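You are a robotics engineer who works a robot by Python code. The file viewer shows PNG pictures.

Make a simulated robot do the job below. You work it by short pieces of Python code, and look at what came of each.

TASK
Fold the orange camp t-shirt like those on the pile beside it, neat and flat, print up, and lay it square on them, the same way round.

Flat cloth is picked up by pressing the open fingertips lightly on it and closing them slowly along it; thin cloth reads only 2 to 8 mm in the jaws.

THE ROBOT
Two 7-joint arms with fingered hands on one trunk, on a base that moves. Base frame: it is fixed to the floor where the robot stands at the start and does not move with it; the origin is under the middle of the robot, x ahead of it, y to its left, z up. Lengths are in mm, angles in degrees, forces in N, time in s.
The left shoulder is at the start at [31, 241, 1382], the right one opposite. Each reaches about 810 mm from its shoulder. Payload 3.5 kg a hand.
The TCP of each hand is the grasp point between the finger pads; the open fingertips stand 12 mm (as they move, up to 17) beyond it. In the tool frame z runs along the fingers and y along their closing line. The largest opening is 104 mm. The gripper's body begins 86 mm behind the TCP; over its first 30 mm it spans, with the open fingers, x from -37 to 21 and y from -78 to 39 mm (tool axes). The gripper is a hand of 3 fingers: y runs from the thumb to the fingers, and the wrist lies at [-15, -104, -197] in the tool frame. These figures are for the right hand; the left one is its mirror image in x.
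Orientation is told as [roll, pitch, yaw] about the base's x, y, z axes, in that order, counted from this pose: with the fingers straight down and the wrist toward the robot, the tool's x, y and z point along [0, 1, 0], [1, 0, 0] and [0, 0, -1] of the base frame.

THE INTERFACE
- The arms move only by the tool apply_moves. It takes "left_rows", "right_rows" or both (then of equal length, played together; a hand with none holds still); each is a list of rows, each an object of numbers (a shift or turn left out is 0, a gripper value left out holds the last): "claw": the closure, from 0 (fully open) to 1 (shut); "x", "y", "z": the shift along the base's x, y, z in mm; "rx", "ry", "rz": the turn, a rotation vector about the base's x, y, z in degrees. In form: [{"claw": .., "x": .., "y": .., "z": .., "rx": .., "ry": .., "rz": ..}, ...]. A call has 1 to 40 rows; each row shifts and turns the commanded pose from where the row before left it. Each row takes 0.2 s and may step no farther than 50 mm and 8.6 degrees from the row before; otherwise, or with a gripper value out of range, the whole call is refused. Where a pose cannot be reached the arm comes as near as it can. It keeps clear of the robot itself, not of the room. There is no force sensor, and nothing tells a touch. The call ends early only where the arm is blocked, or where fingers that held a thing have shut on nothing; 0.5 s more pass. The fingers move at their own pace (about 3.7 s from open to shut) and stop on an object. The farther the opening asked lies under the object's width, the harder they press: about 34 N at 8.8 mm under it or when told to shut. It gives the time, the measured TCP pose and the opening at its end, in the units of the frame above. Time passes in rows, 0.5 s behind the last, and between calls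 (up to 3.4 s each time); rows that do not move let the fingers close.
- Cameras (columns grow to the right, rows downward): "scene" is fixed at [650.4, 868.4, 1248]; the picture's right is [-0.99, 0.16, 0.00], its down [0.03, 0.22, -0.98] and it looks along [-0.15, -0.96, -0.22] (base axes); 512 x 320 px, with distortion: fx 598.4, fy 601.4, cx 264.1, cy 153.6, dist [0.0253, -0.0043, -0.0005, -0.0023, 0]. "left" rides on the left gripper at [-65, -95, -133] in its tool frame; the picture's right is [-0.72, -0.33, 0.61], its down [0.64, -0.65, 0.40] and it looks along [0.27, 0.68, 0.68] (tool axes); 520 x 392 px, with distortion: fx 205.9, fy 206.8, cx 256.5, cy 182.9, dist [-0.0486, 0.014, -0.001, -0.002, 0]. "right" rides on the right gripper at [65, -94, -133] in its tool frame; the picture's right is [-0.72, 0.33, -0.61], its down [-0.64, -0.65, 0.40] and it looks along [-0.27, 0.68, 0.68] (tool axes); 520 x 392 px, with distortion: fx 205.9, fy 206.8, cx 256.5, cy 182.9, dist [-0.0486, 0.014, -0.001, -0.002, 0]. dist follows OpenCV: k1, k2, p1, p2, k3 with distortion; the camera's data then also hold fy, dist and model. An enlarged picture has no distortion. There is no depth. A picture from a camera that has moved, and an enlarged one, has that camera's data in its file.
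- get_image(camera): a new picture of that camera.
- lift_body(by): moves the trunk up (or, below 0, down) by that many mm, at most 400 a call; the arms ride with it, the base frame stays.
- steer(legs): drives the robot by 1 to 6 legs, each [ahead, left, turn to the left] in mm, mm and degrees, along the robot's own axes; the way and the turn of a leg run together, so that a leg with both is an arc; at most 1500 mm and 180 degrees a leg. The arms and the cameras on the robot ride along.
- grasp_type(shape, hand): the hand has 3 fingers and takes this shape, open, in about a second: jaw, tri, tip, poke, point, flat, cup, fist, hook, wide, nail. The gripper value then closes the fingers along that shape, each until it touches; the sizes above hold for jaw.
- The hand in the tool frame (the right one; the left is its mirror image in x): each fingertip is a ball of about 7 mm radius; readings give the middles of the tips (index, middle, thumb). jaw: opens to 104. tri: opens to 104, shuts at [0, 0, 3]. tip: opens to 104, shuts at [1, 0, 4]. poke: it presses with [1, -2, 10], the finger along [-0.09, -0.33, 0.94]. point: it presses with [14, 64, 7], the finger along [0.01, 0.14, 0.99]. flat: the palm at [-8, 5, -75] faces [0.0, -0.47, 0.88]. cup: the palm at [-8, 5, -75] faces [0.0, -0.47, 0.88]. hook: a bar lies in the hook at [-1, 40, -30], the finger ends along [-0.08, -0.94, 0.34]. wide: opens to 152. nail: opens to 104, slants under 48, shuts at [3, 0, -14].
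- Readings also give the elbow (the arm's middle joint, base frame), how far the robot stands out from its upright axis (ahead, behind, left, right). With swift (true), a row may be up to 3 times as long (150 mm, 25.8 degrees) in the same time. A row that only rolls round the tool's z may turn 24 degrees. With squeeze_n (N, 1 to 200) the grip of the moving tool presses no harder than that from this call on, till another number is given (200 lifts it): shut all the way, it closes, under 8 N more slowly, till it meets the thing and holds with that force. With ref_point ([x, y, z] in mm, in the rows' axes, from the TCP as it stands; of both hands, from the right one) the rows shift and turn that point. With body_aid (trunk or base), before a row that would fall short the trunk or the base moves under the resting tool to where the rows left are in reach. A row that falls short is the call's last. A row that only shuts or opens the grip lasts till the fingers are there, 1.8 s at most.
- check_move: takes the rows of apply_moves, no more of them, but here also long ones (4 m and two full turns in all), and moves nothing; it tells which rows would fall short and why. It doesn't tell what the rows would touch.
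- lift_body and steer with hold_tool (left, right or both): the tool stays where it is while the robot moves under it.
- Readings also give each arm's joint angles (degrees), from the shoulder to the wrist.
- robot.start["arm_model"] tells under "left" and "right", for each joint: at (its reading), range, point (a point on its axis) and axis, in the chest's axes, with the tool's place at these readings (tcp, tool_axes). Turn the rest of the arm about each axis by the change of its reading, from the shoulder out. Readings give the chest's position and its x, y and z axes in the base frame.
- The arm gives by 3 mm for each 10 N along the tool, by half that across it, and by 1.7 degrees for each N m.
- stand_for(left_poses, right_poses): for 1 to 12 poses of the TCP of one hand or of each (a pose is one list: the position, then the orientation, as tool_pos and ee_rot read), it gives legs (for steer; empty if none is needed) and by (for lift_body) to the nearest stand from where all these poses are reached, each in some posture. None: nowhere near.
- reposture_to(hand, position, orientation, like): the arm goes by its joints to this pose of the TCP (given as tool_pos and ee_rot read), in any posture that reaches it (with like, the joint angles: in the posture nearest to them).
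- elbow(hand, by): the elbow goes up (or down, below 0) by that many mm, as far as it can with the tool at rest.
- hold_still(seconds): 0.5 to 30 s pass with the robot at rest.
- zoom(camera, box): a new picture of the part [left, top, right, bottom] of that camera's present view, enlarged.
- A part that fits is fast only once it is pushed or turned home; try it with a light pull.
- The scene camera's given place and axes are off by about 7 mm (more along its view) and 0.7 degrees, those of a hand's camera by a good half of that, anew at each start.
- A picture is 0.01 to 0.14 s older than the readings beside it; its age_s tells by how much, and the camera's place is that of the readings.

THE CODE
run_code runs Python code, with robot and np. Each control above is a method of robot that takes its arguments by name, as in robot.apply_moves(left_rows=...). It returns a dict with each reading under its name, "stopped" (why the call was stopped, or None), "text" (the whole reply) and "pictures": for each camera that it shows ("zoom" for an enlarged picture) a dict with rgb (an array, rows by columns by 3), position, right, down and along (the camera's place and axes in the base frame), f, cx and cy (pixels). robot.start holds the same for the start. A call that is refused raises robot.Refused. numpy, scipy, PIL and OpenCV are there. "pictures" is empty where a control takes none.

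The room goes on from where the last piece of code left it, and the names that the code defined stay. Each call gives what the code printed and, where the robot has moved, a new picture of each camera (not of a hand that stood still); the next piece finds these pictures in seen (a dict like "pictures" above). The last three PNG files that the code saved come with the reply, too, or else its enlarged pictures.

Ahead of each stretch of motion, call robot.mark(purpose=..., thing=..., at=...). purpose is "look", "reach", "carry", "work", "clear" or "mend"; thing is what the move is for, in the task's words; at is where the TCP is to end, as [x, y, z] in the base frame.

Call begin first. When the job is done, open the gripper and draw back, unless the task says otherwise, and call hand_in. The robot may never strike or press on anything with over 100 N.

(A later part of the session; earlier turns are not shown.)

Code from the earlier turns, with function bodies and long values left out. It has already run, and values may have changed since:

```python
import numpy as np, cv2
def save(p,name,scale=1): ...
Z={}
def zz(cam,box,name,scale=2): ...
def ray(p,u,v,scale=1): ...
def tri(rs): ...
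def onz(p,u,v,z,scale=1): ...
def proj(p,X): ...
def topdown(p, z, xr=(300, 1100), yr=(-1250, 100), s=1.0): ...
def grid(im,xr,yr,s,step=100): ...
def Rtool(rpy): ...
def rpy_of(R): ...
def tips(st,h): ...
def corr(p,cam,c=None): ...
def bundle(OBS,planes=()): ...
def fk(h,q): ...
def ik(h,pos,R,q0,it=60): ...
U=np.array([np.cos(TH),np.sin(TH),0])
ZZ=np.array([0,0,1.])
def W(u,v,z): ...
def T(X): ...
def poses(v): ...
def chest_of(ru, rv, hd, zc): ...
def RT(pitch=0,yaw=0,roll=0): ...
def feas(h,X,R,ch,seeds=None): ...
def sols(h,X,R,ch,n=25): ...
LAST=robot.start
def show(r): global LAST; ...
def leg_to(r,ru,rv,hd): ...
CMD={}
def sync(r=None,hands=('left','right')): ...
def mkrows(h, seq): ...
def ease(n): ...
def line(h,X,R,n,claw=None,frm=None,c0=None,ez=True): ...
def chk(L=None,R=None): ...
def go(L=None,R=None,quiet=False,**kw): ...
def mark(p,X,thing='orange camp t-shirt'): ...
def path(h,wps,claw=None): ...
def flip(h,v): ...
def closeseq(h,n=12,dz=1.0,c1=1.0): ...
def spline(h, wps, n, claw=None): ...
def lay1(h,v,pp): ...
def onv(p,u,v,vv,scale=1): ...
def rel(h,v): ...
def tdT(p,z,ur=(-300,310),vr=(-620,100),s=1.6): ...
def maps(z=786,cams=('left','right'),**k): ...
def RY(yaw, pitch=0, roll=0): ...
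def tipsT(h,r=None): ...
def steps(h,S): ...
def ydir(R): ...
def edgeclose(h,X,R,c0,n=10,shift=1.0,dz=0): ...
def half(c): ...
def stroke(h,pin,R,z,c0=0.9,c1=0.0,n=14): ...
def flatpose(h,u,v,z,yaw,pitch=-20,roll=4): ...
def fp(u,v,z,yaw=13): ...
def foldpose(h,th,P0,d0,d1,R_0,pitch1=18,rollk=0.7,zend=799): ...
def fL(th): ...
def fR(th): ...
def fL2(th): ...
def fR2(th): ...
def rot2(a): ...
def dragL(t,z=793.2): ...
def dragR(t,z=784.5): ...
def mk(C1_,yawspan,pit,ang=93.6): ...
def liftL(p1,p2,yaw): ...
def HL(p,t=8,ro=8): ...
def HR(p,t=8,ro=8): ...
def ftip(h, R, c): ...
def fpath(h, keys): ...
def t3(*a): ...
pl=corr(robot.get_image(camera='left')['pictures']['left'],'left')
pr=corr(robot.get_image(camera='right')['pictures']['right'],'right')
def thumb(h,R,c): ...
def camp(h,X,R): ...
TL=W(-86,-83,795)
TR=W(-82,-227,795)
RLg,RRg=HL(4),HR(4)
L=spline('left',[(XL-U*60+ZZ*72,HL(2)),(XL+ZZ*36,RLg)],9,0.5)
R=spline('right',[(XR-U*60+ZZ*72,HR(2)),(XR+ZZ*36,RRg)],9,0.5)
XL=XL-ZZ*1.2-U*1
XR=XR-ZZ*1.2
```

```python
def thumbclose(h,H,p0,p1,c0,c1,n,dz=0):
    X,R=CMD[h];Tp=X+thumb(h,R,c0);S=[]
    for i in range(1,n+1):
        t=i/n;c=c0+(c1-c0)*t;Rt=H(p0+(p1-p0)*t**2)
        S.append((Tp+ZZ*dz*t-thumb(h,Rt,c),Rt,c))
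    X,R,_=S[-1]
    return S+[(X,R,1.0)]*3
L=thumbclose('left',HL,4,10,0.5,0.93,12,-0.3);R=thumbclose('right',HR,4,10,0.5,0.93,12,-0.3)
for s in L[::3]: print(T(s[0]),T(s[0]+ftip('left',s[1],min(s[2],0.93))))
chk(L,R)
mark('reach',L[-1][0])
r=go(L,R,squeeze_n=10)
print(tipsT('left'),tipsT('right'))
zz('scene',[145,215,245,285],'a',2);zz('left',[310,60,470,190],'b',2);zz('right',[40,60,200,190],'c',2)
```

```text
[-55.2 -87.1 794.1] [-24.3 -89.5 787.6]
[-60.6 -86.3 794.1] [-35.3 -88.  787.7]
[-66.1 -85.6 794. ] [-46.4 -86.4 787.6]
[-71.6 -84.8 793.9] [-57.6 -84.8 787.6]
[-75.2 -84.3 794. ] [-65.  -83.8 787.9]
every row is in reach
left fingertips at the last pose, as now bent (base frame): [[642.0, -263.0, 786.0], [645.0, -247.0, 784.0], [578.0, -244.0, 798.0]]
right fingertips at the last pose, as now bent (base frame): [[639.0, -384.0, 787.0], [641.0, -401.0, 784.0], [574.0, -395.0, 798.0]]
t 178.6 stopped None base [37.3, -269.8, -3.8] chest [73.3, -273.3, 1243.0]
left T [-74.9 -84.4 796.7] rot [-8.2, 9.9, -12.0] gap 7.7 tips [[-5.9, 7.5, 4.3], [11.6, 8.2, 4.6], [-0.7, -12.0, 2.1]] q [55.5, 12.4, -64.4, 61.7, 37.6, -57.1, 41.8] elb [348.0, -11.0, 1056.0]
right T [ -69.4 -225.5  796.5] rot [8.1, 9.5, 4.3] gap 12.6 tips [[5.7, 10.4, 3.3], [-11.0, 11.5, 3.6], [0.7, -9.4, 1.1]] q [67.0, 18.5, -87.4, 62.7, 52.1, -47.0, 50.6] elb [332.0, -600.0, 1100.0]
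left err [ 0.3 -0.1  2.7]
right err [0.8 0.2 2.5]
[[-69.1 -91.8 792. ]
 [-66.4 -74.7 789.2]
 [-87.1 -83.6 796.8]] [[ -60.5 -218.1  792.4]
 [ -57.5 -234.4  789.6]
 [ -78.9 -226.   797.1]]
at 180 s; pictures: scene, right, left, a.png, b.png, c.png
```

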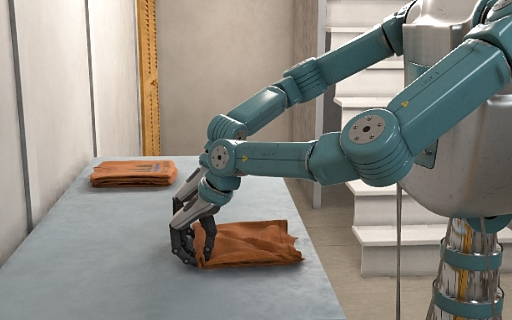

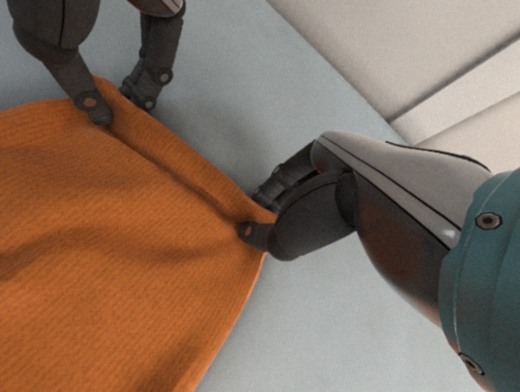

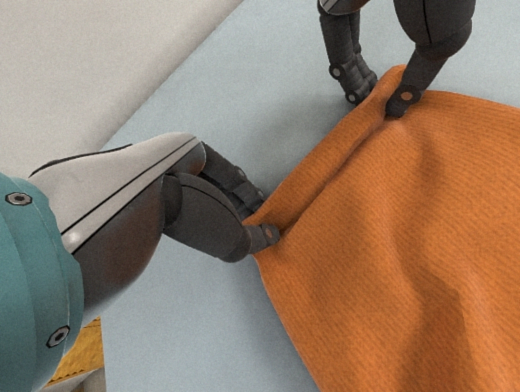

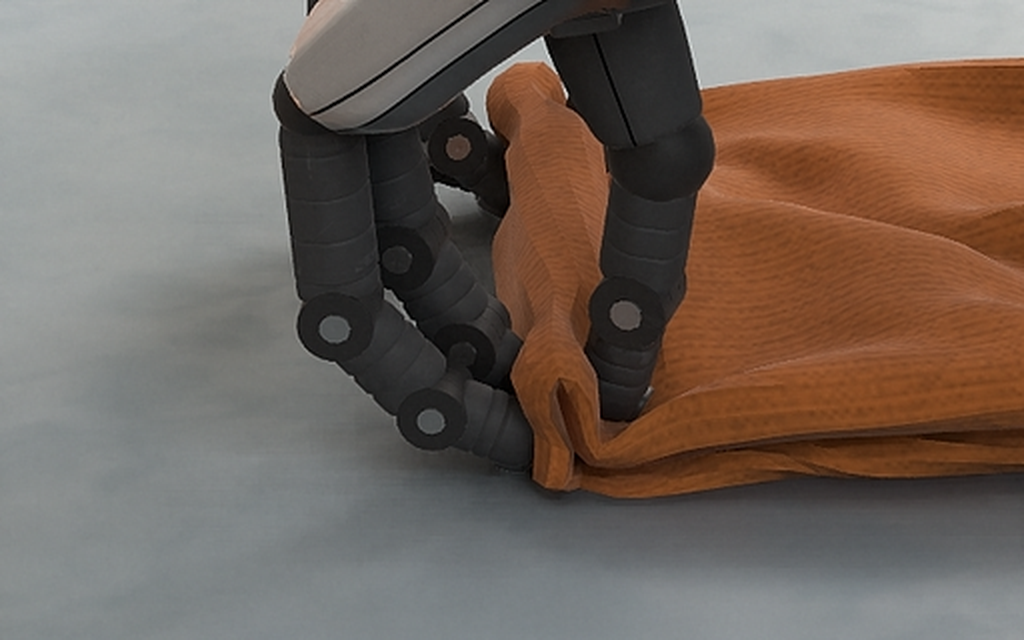

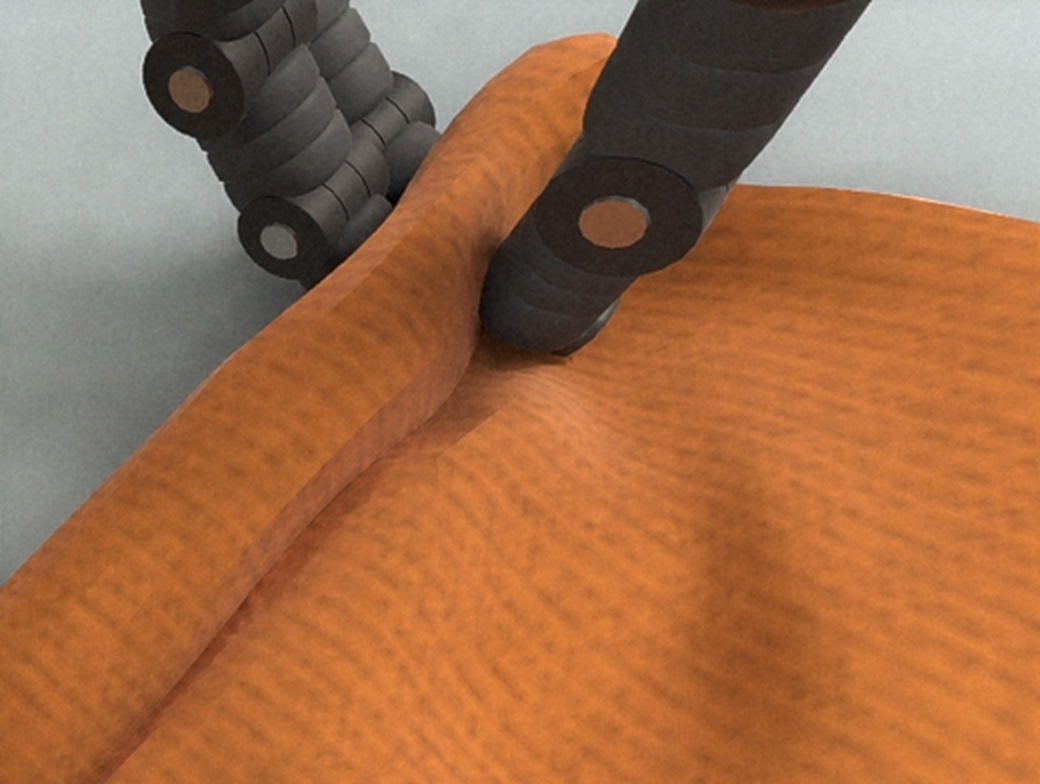

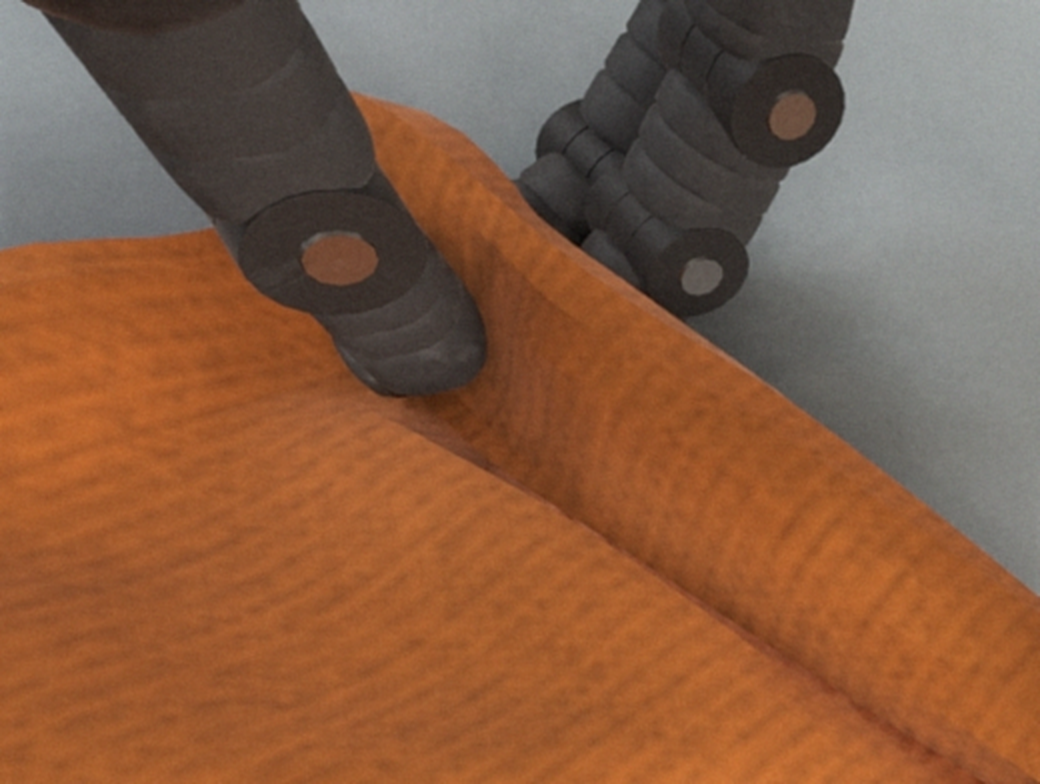

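```python
vL,vR=T(CMD['left'][0])[1],T(CMD['right'][0])[1]
L=spline('left',[(W(-78,vL,860),HL(9)),(W(-60,vL,970),HL(3)),(W(0,vL,1068),HL(-4))],14)
R=spline('right',[(W(-75,vR,860),HR(9)),(W(-59,vR,970),HR(3)),(W(0,vR,1068),HR(-4))],14)
print(steps('left',L));c=chk(L,R)
mark('carry',W(50,-723,830))
if 'every row' in c['text']:
    r=go(L,R)
    zz('scene',[60,90,300,300],'a',2)
```

```text
(np.float64(26.038707135473018), np.float64(1.6343025864110474))
every row is in reach
left fingertips at the last pose, as now bent (base frame): [[694.0, -263.0, 1066.0], [697.0, -247.0, 1064.0], [675.0, -254.0, 1066.0]]
right fingertips at the last pose, as now bent (base frame): [[688.0, -390.0, 1068.0], [691.0, -407.0, 1066.0], [669.0, -397.0, 1068.0]]
t 186.0 stopped None base [37.2, -269.8, -3.8] chest [73.9, -273.3, 1242.1]
left T [   0.1  -83.8 1069.6] rot [-7.7, -4.3, -11.6] gap 8.4 tips [[-5.6, 8.1, 3.1], [11.5, 9.6, 3.6], [-1.6, -11.1, 2.2]] q [77.8, 15.5, -56.3, 75.1, 42.5, -75.5, 42.4] elb [400.0, 4.0, 1164.0]
right T [   0.4 -225.9 1069.6] rot [7.7, -4.2, 4.4] gap 11.9 tips [[5.7, 11.0, 3.5], [-11.2, 10.5, 3.0], [0.7, -9.4, 1.1]] q [91.0, 24.7, -79.4, 77.0, 59.1, -63.2, 50.2] elb [356.0, -633.0, 1222.0]
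left err [0.1 0.5 1.6]
right err [ 0.4 -0.2  1.6]
at 186 s; pictures: scene, right, left, a.png
```

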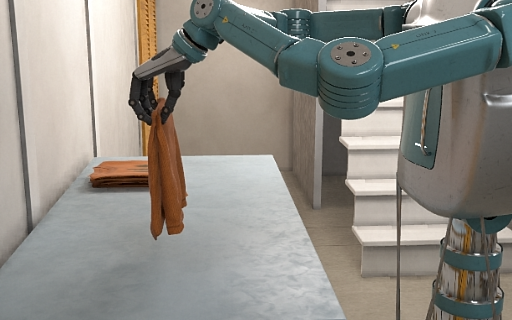

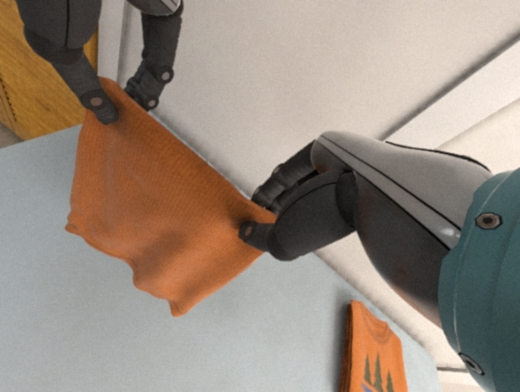

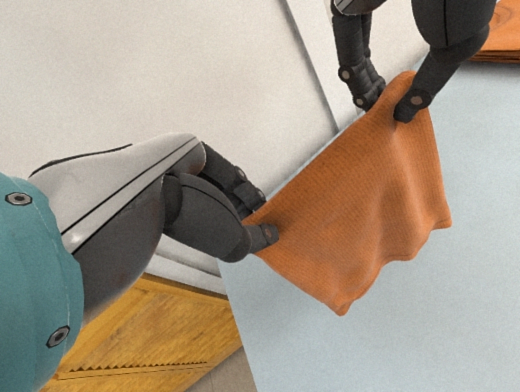

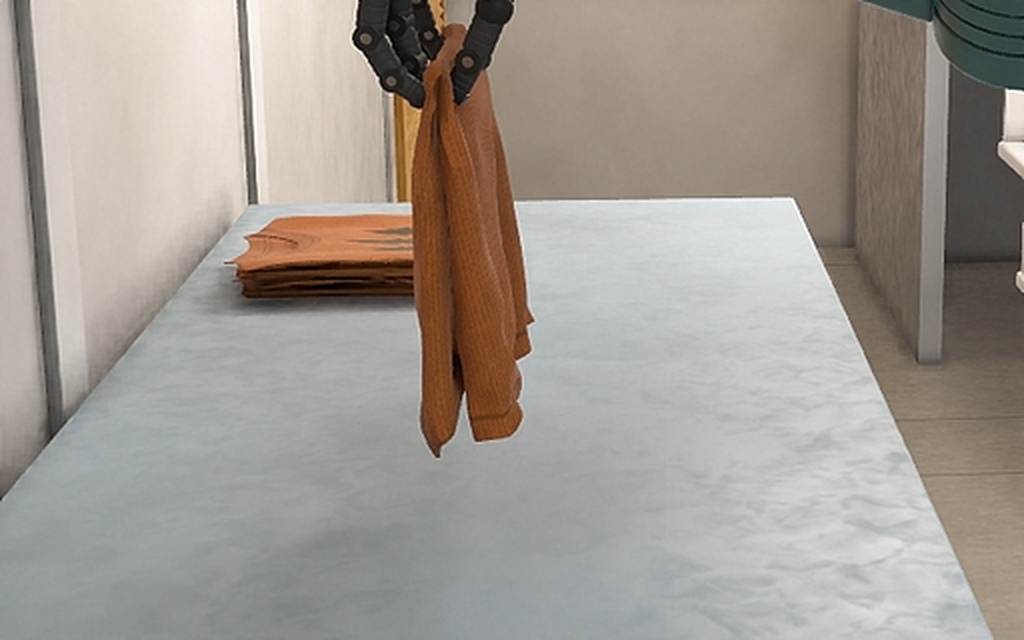

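```python
ps=corr(Z['a'],'scene')
print('collar tip',onv(ps,437,458,-95,2),'hem near',onv(ps,475,441,-65,2),onv(ps,520,425,-80,2),'hem far',onv(ps,528,355,-240,2),'top',onv(ps,440,55,-60,2))
zz('right',[320,280,440,392],'b',2);zz('scene',[80,145,190,200],'c',2)
```

```text
collar tip [ 11.4 -95.  828.2] hem near [-15.4 -65.  850.1] [-42.4 -80.  854.4] hem far [ -40.3 -240.   849.4] top [  -2.5  -60.  1091.6]
at 187 s; pictures: b.png, c.png
```

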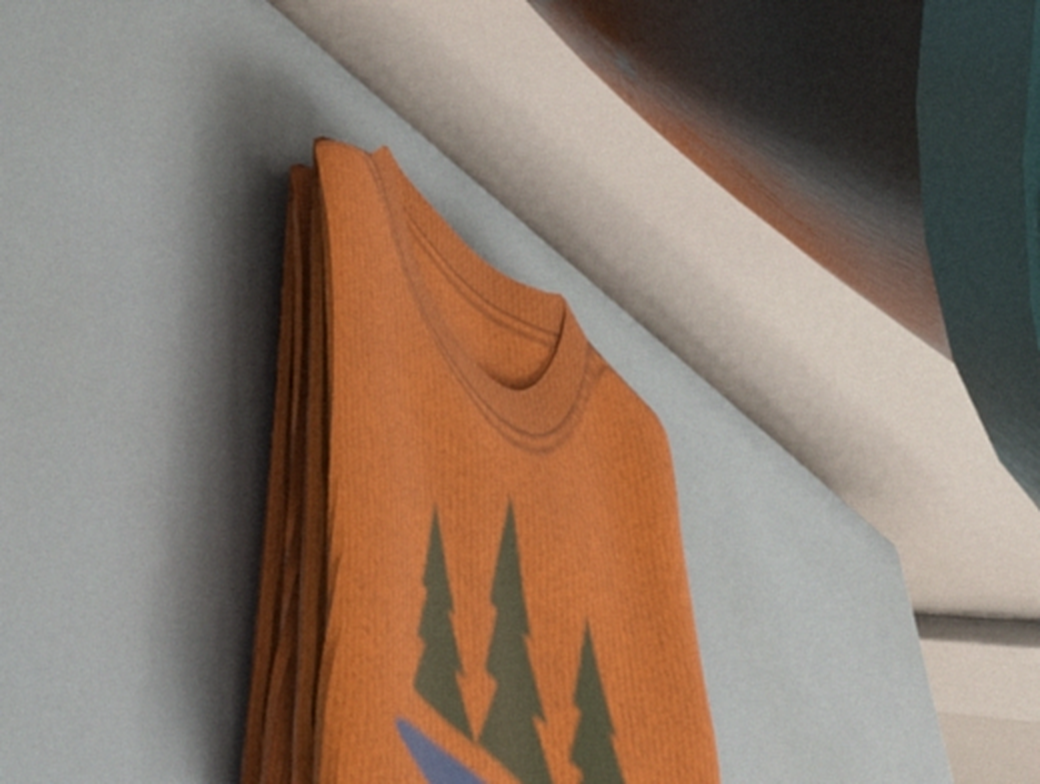

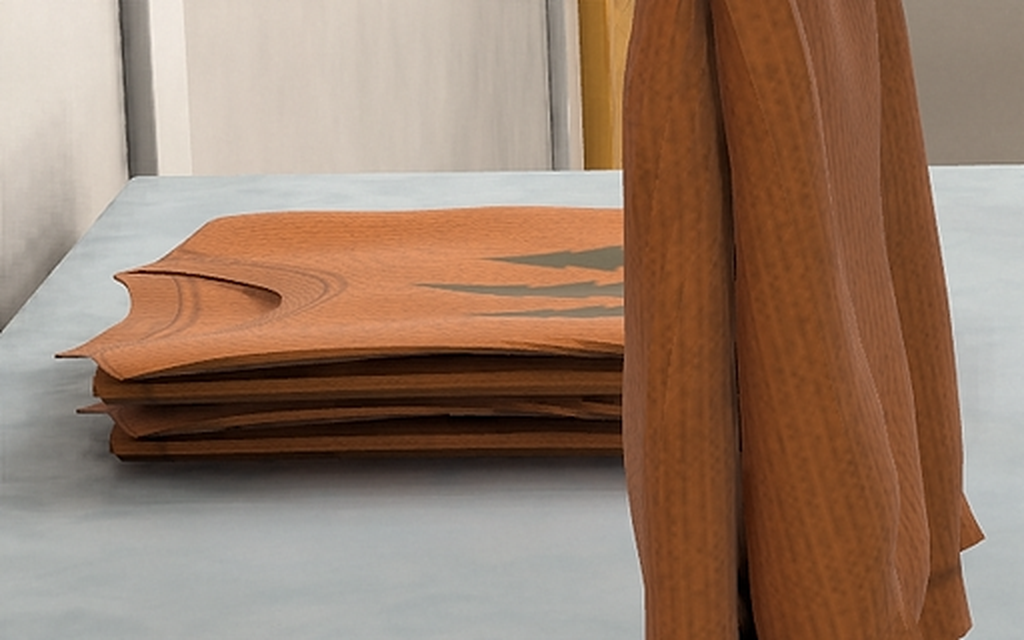

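```python
pr=corr(Z['b'],'right');ps=corr(Z['c'],'scene')
print('tipN',t3((pr,385,147),(ps,56,356)),'tipF',t3((pr,560,295),(ps,114,277)),'shN',t3((pr,316,141),(ps,122,378)),'tree',t3((pr,511,499),(ps,414,285)),'shF',t3((pr,662,420),(ps,212,220)))
L=line('left',W(25,vL,1092),HL(-8),4);R=line('right',W(25,vR,1092),HR(-8),4)
c=chk(L,R)
leg=leg_to(LAST,-528,-140-568,-0.1);print(leg)
```

```text
tipN (array([ 259.2, -667.8,  808.7]), [0.2, 0.2]) tipF (array([ 262.2, -773.1,  807.4]), [0.4, 0.4]) shN (array([ 231.3, -623. ,  813.8]), [0.8, 0.8]) tree (array([ 160.1, -722.5,  816.3]), [1.2, 1.2]) shF (array([ 238.8, -818.1,  815.5]), [0.7, 0.7])
every row is in reach
left fingertips at the last pose, as now bent (base frame): [[719.0, -265.0, 1092.0], [723.0, -249.0, 1090.0], [701.0, -256.0, 1090.0]]
right fingertips at the last pose, as now bent (base frame): [[714.0, -393.0, 1093.0], [715.0, -409.0, 1091.0], [694.0, -399.0, 1091.0]]
[120.1153106513544, -567.9393214509195, -8.881784197001252e-16]
at 187 s; pictures: scene
```

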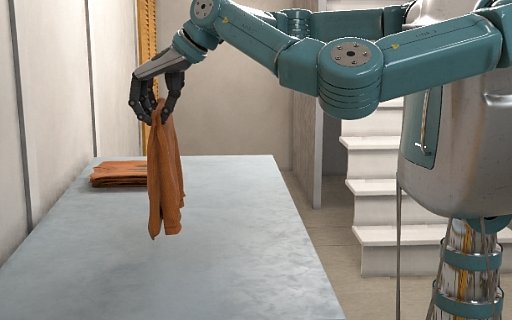

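```python
mark('carry',W(50,-721,830))
r=go(L,R)
r=robot.steer(legs=[[120,-566,0]]);show(r);sync()
print(r['text'][:300] if r['stopped'] else '')
zz('scene',[60,60,230,205],'a',2)
```

```text
t 188.4 stopped None base [37.2, -269.8, -3.8] chest [74.0, -273.5, 1242.2]
left T [  25.1  -83.6 1092.9] rot [-7.8, -8.2, -11.6] gap 8.4 tips [[-5.6, 8.1, 3.1], [11.5, 9.6, 3.6], [-1.6, -11.1, 2.2]] q [80.2, 13.9, -55.3, 70.3, 41.5, -71.9, 39.9] elb [404.0, -4.0, 1176.0]
right T [  26.  -226.1 1093.4] rot [7.8, -8.4, 4.4] gap 11.9 tips [[5.7, 11.0, 3.5], [-11.2, 10.5, 3.0], [0.7, -9.4, 1.1]] q [92.3, 22.9, -78.1, 72.4, 57.8, -60.4, 47.6] elb [360.0, -625.0, 1229.0]
left err [0.1 0.7 0.9]
right err [ 1.  -0.4  1.4]
t 192.1 stopped None base [127.5, -834.8, -3.5] chest [162.8, -836.8, 1242.2]
left T [ 150.2 -636.9 1092.9] rot [-7.8, -8.4, -11.3] gap 8.4 tips [[-5.6, 8.1, 3.1], [11.5, 9.6, 3.6], [-1.6, -11.1, 2.2]] q [80.2, 13.9, -55.4, 70.4, 41.3, -71.7, 40.0] elb [491.0, -566.0, 1176.0]
right T [ 151.2 -779.2 1093. ] rot [7.8, -8.4, 4.7] gap 11.9 tips [[5.7, 11.0, 3.5], [-11.2, 10.5, 3.0], [0.7, -9.4, 1.1]] q [92.3, 23.0, -78.2, 72.5, 57.8, -60.4, 47.7] elb [450.0, -1187.0, 1229.0]
at 192 s; pictures: scene, right, left, a.png
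```

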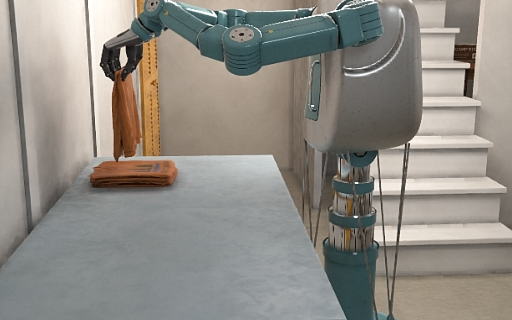

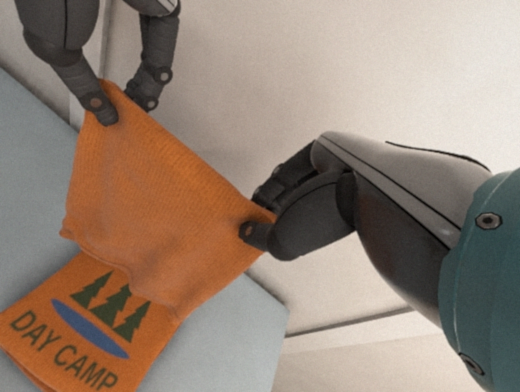

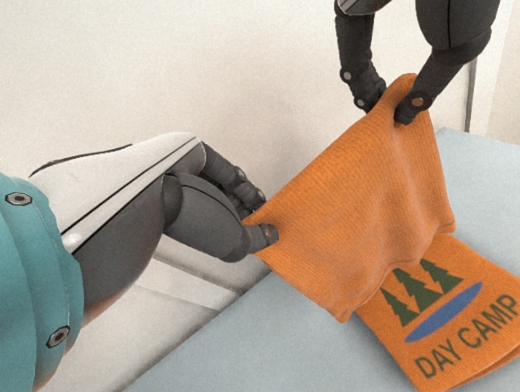

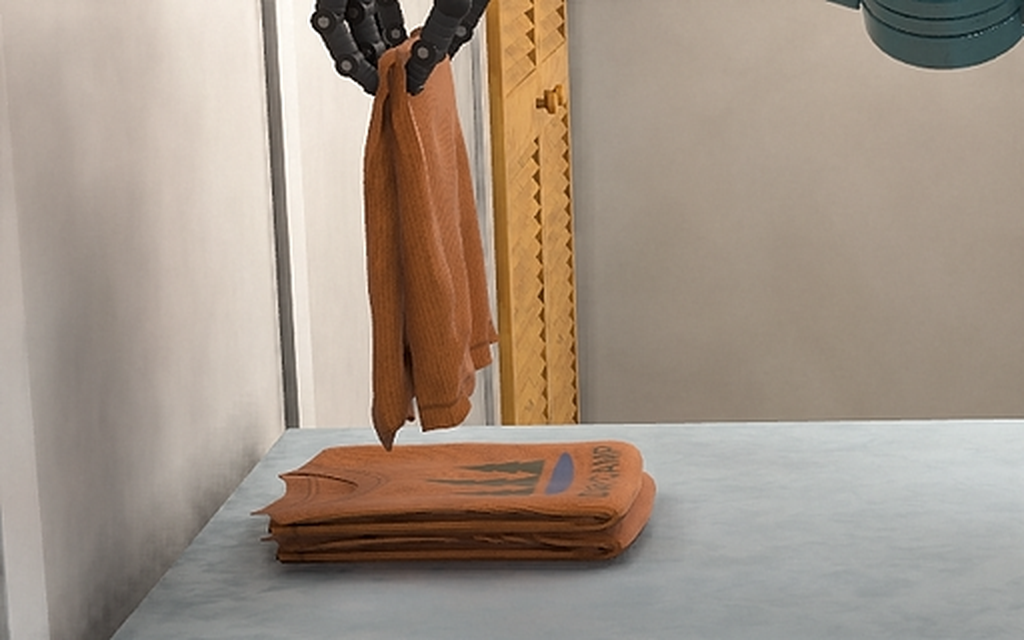

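```python
maps(817,ur=(-40,330),vr=(-900,-540),s=2.4)
ps=corr(Z['a'],'scene')
print('tip',onv(ps,388,450,-650,2),'hem',onv(ps,425,430,-620,2),onv(ps,468,420,-635,2),'hemF',onv(ps,490,362,-795,2))
print('L thumb',proj(ps,tips(LAST,'left'))*2)
```

```text
tip [ 167.9 -650.   853.7] hem [ 139.7 -620.   873.3] [ 115. -635.  876.] hemF [ 119.6 -795.   880.5]
L thumb [[384.   74.2]
 [373.2  81.1]
 [413.   79.2]]
at 196 s; pictures: m_left.png, m_right.png
```

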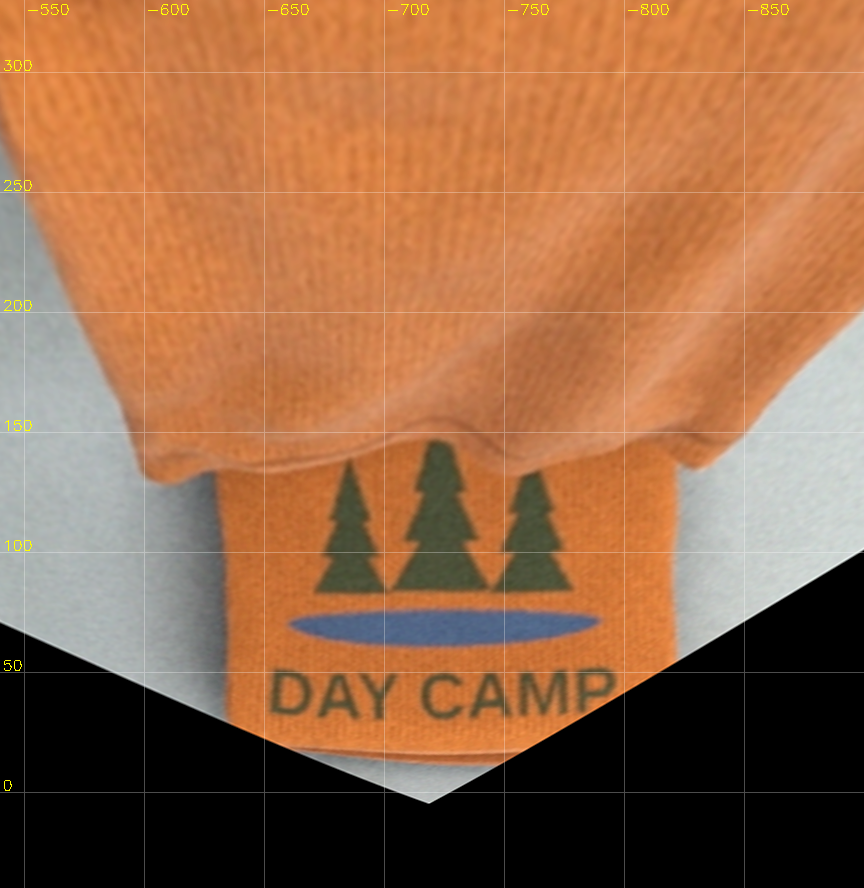

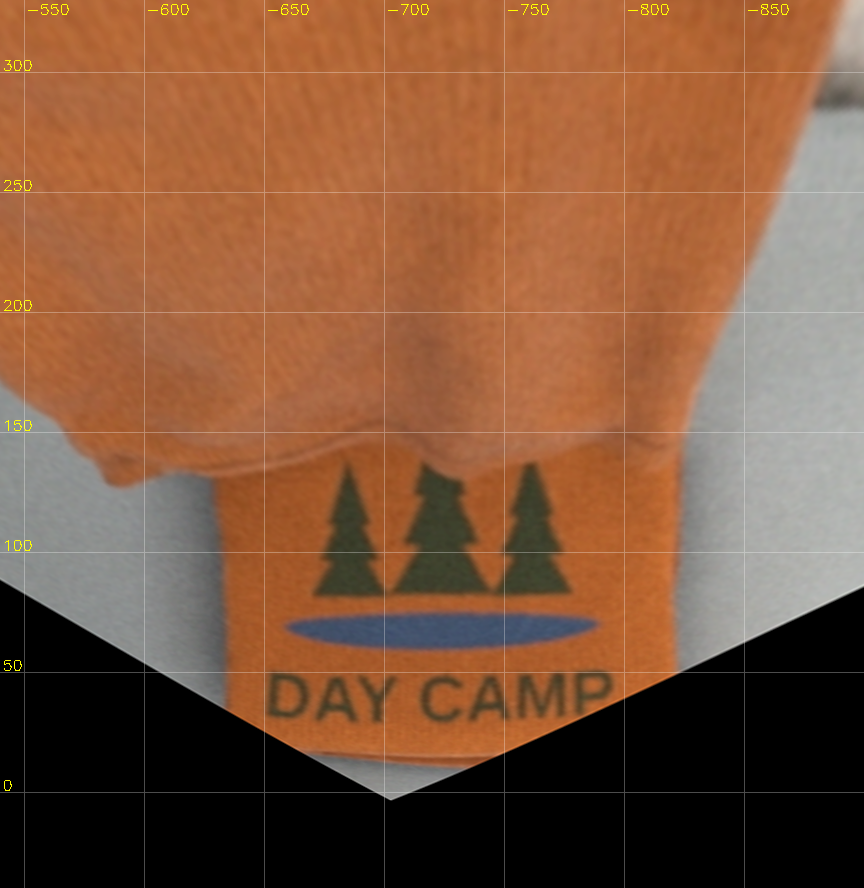

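```python
pl=corr(robot.get_image(camera='left')['pictures']['left'],'left');pr=corr(robot.get_image(camera='right')['pictures']['right'],'right')
for px in [(137,383),(200,320),(255,282)]: print('L',T(onz(pl,*px,780)))
for px in [(243,270),(290,310),(10,75),(70,140)]: print('R',T(onz(pr,*px,780)))
def onu(p,u,v,uu,s=1):
    o,d=ray(p,u,v,s);k=(uu-T(o)[0])/(d@U);return T(o+k*d)
print('batten',onu(pl,180,285,305),onu(pl,180,270,305),onu(pl,470,60,305),onu(pr,370,322,305))
L=spline('left',[(W(215,-648,1090),HL(-26)),(W(258,-653,1062),HL(-38))],8);R=spline('right',[(W(216,-790,1090),HR(-26)),(W(260,-795,1062),HR(-38))],8)
print(steps('left',L));chk(L,R)
zz('left',[100,220,330,392],'a',2)
```

```text
L [295.9 -55.6 780. ]
L [ 326.3 -287.   780. ]
L [ 313.2 -470.4  780. ]
R [ 313.1 -887.5  780. ]
R [  310.4 -1042.3   780. ]
R [ 303.8 -189.2  780. ]
R [ 278.6 -399.8  780. ]
batten [ 305.  -393.2  945.7] [ 305.  -426.   975.8] [  305.  -1102.7   899.3] [  305.  -1129.6   935.1]
(np.float64(17.238061914012516), np.float64(4.649491372041751))
every row is in reach
left fingertips at the last pose, as now bent (base frame): [[913.0, -848.0, 1065.0], [918.0, -832.0, 1064.0], [899.0, -840.0, 1054.0]]
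right fingertips at the last pose, as now bent (base frame): [[909.0, -976.0, 1067.0], [911.0, -991.0, 1065.0], [893.0, -981.0, 1056.0]]
at 200 s; pictures: scene, a.png
```

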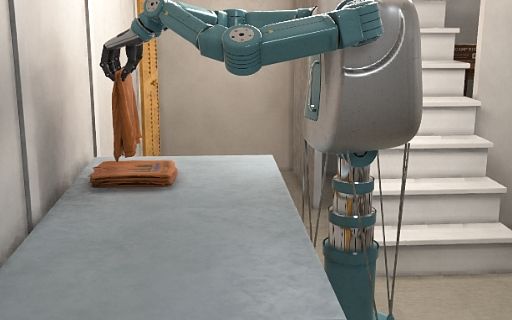

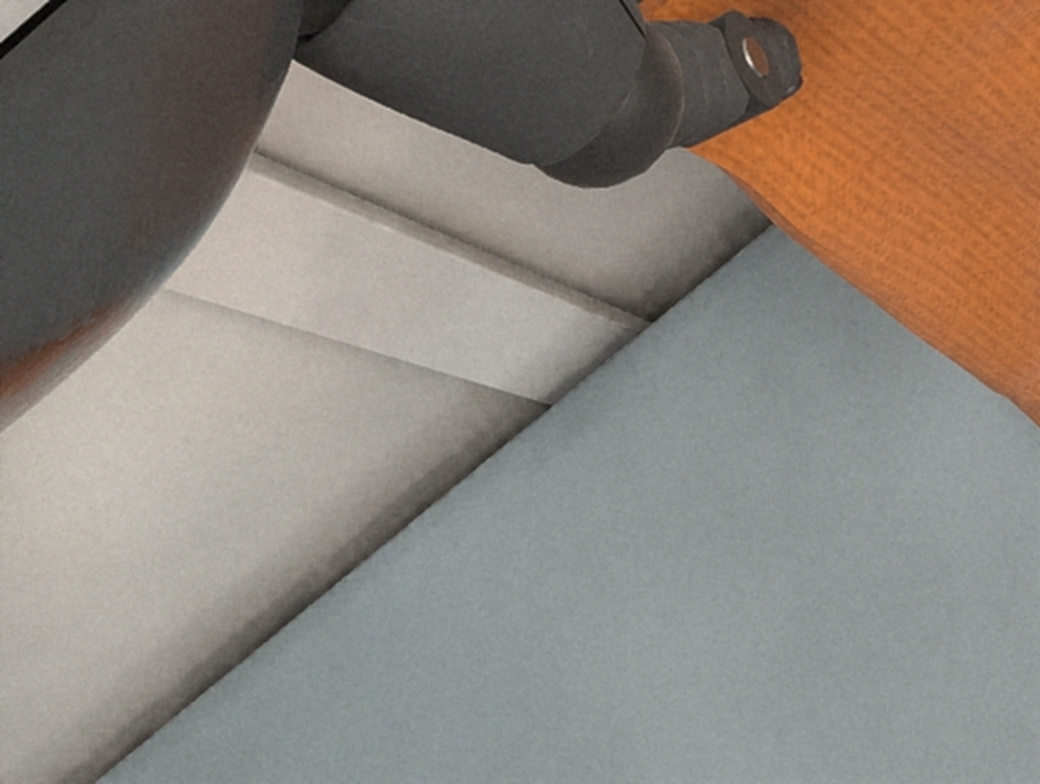

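```python
L=spline('left',[(W(215,-648,1092),HL(-26)),(W(258,-653,1064),HL(-38))],9);R=spline('right',[(W(216,-790,1092),HR(-26)),(W(260,-795,1064),HR(-38))],9)
r=go(L,R)
zz('scene',[40,65,200,205],'a',2)
```

```text
t 206.1 stopped None base [127.5, -835.1, -3.5] chest [162.8, -836.8, 1242.2]
left T [ 257.4 -652.2 1063.3] rot [-8.3, -37.9, -11.6] gap 8.4 tips [[-6.4, 8.6, 4.7], [11.5, 9.6, 3.6], [-1.6, -11.1, 2.2]] q [72.5, 5.6, -54.2, 48.7, 11.1, -28.1, 47.7] elb [481.0, -609.0, 1136.0]
right T [ 259.6 -794.5 1063.9] rot [7.9, -37.9, 4.6] gap 8.0 tips [[4.6, 9.9, 3.6], [-11.4, 11.1, 4.2], [1.4, -10.0, 1.7]] q [78.7, 17.3, -72.3, 53.9, 18.0, -24.4, 60.6] elb [449.0, -1159.0, 1162.0]
left err [-0.6  0.8 -0.7]
right err [-0.4  0.5 -0.1]
at 206 s; pictures: scene, right, left, a.png
```

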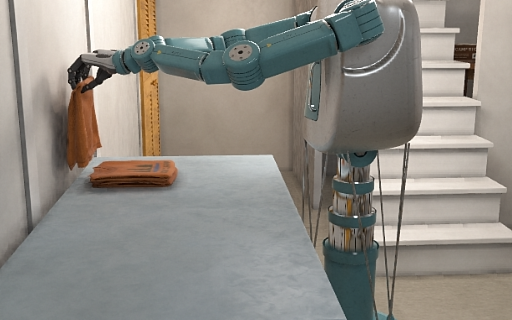

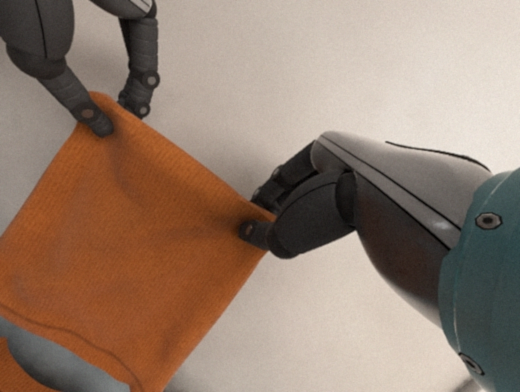

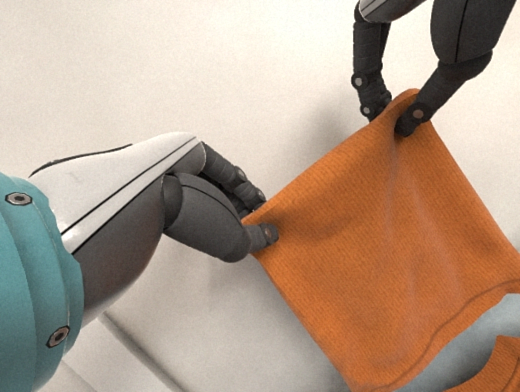

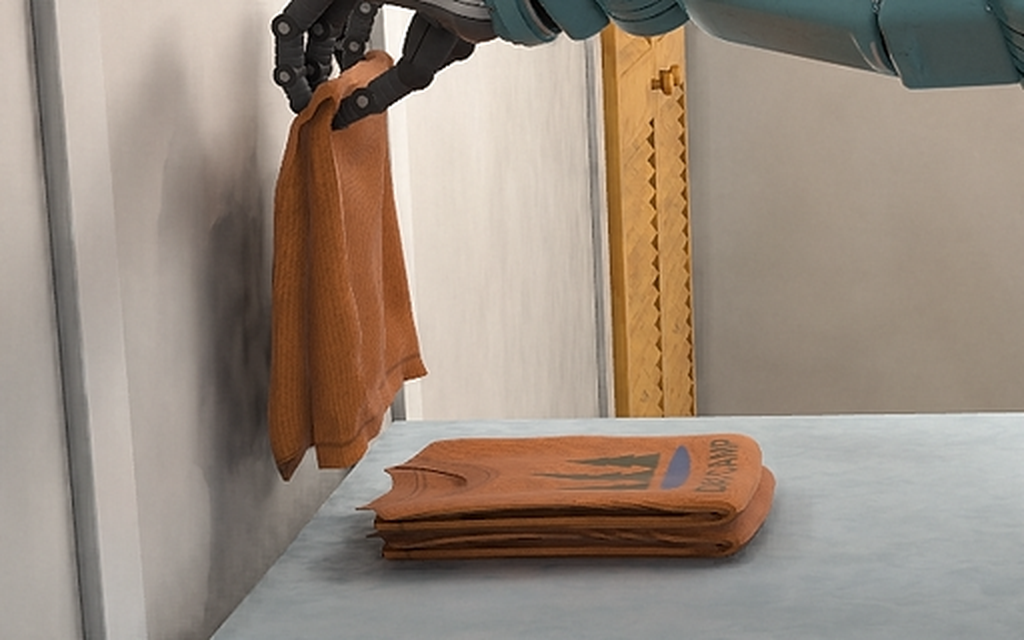

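```python
ps=corr(Z['a'],'scene')
print('tip',onv(ps,285,481,-668,2),'hemN',onv(ps,322,467,-632,2),onv(ps,357,465,-640,2),'hemF',onv(ps,427,374,-815,2),'pile tip',onv(ps,357,510,-668,2),'fing',onv(ps,272,25,-650,2),onv(ps,272,72,-650,2))
zz('left',[330,250,520,392],'b',2);zz('right',[0,250,190,392],'c',2)
```

```text
tip [ 301.1 -668.   827.4] hemN [ 270.1 -632.   844.7] [ 251.  -640.   843.7] hemF [ 239.  -815.   862.8] pile tip [ 258.7 -668.   808.1] fing [ 286.6 -650.  1108.8] [ 288.4 -650.  1081.2]
at 207 s; pictures: b.png, c.png
```

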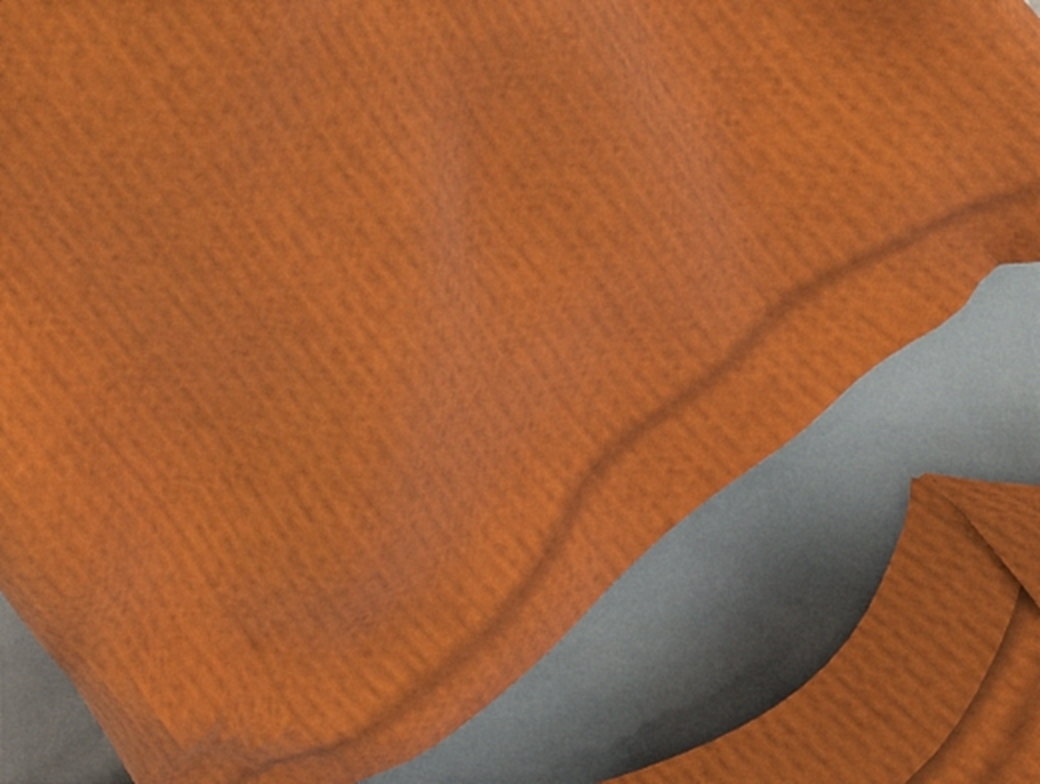

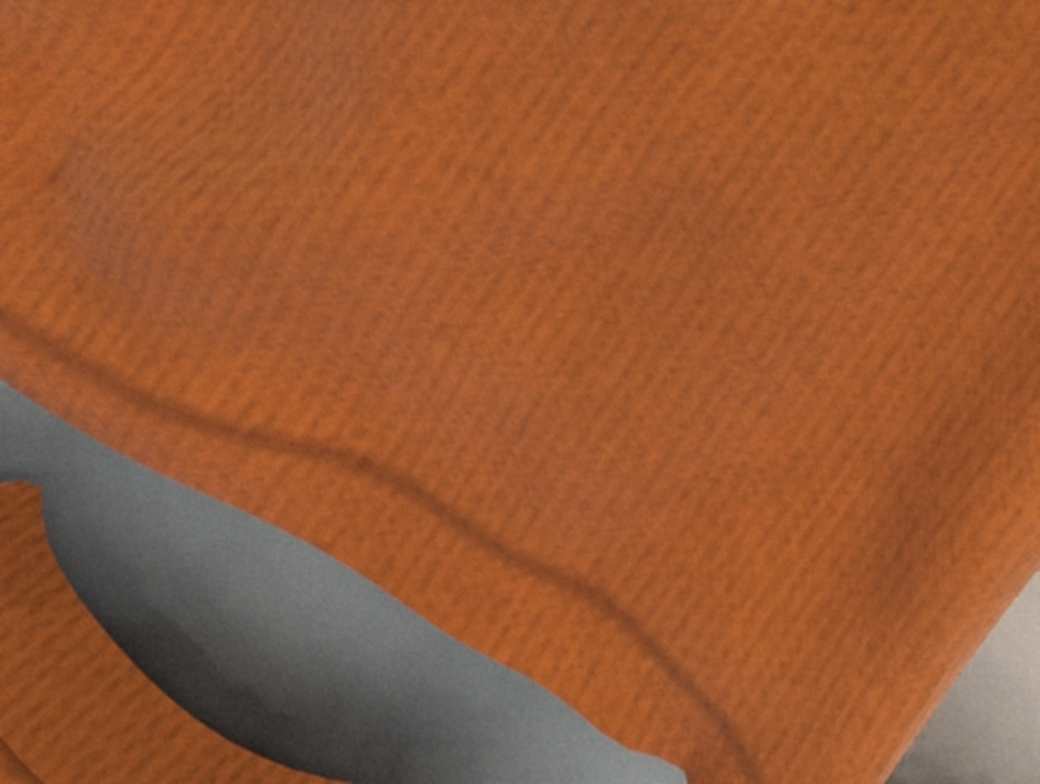

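```python
def both(wps,n,dv=0):
    L=spline('left',[(W(u-1,v+71,z),HL(p)) for u,v,z,p in wps],n);R=spline('right',[(W(u+1,v-71,z),HR(p)) for u,v,z,p in wps],n)
    return L,R
L,R=both([(259,-724,1030,-38),(250,-724,1020,-38),(215,-724,1013,-38),(185,-725,998,-38)],11)
print([T(s[0]).round() for s in L]);c=chk(L,R)
r=go(L,R)
zz('scene',[50,80,200,200],'a',2)
```

```text
[array([ 258., -653., 1056.]), array([ 258., -653., 1047.]), array([ 258., -653., 1036.]), array([ 256., -653., 1026.]), array([ 245., -653., 1019.]), array([ 233., -653., 1016.]), array([ 219., -653., 1014.]), array([ 208., -653., 1011.]), array([ 198., -653., 1006.]), array([ 190., -654., 1002.]), array([ 184., -654.,  998.])]
every row is in reach
left fingertips at the last pose, as now bent (base frame): [[839.0, -844.0, 1000.0], [844.0, -828.0, 1000.0], [825.0, -836.0, 990.0]]
right fingertips at the last pose, as now bent (base frame): [[835.0, -971.0, 1002.0], [838.0, -987.0, 1001.0], [819.0, -977.0, 991.0]]
t 209.8 stopped None base [127.5, -835.1, -3.5] chest [163.0, -836.9, 1241.9]
left T [ 183.5 -653.7  997.7] rot [-8.3, -37.9, -11.6] gap 8.4 tips [[-6.4, 8.6, 4.7], [11.5, 9.6, 3.6], [-1.6, -11.1, 2.2]] q [55.3, 13.2, -51.7, 74.0, -4.8, -36.9, 57.1] elb [438.0, -566.0, 1059.0]
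right T [ 185.2 -795.6  998.6] rot [7.9, -37.9, 4.5] gap 7.7 tips [[5.7, 9.8, 3.8], [-11.4, 11.1, 4.2], [1.4, -10.0, 1.7]] q [62.5, 26.2, -65.5, 78.2, -1.4, -34.3, 71.1] elb [404.0, -1202.0, 1095.0]
left err [-0.5  0.3 -0.3]
right err [-0.8  0.4  0.6]
at 210 s; pictures: scene, right, left, a.png
```

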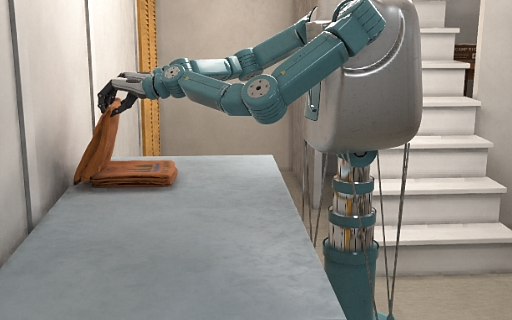

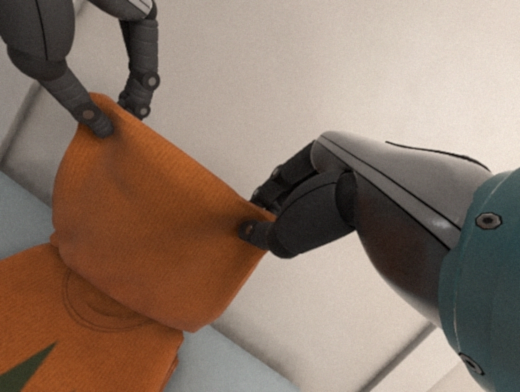

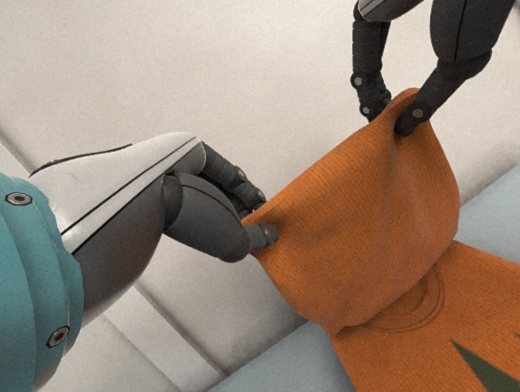

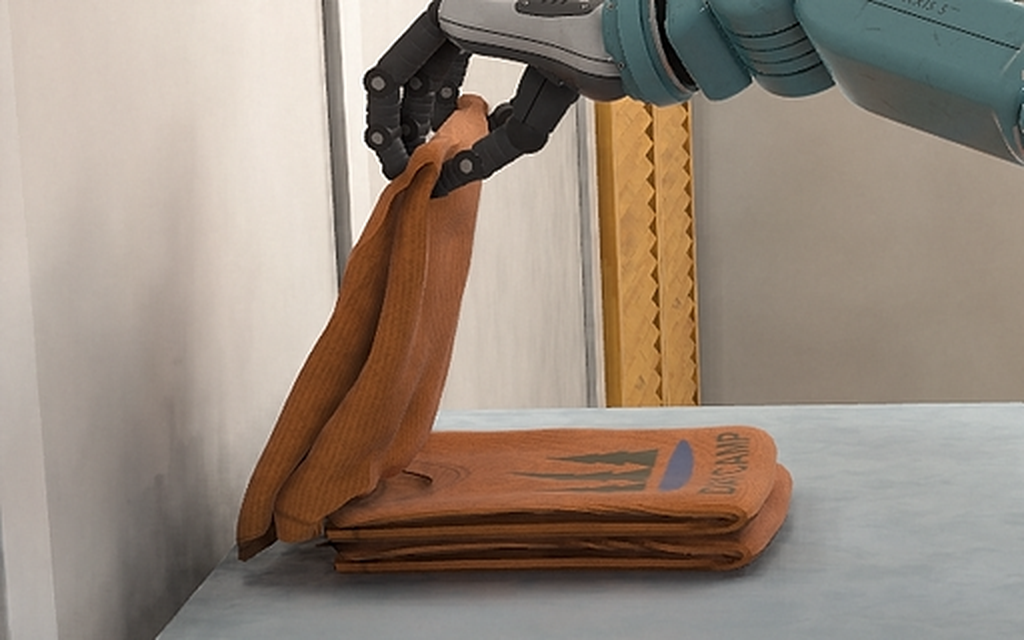

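```python
zz('left',[300,190,500,360],'b',2);zz('right',[30,200,230,370],'c',2);zz('scene',[65,145,125,195],'a',2)
```

```text
at 211 s; pictures: b.png, c.png, a.png
```

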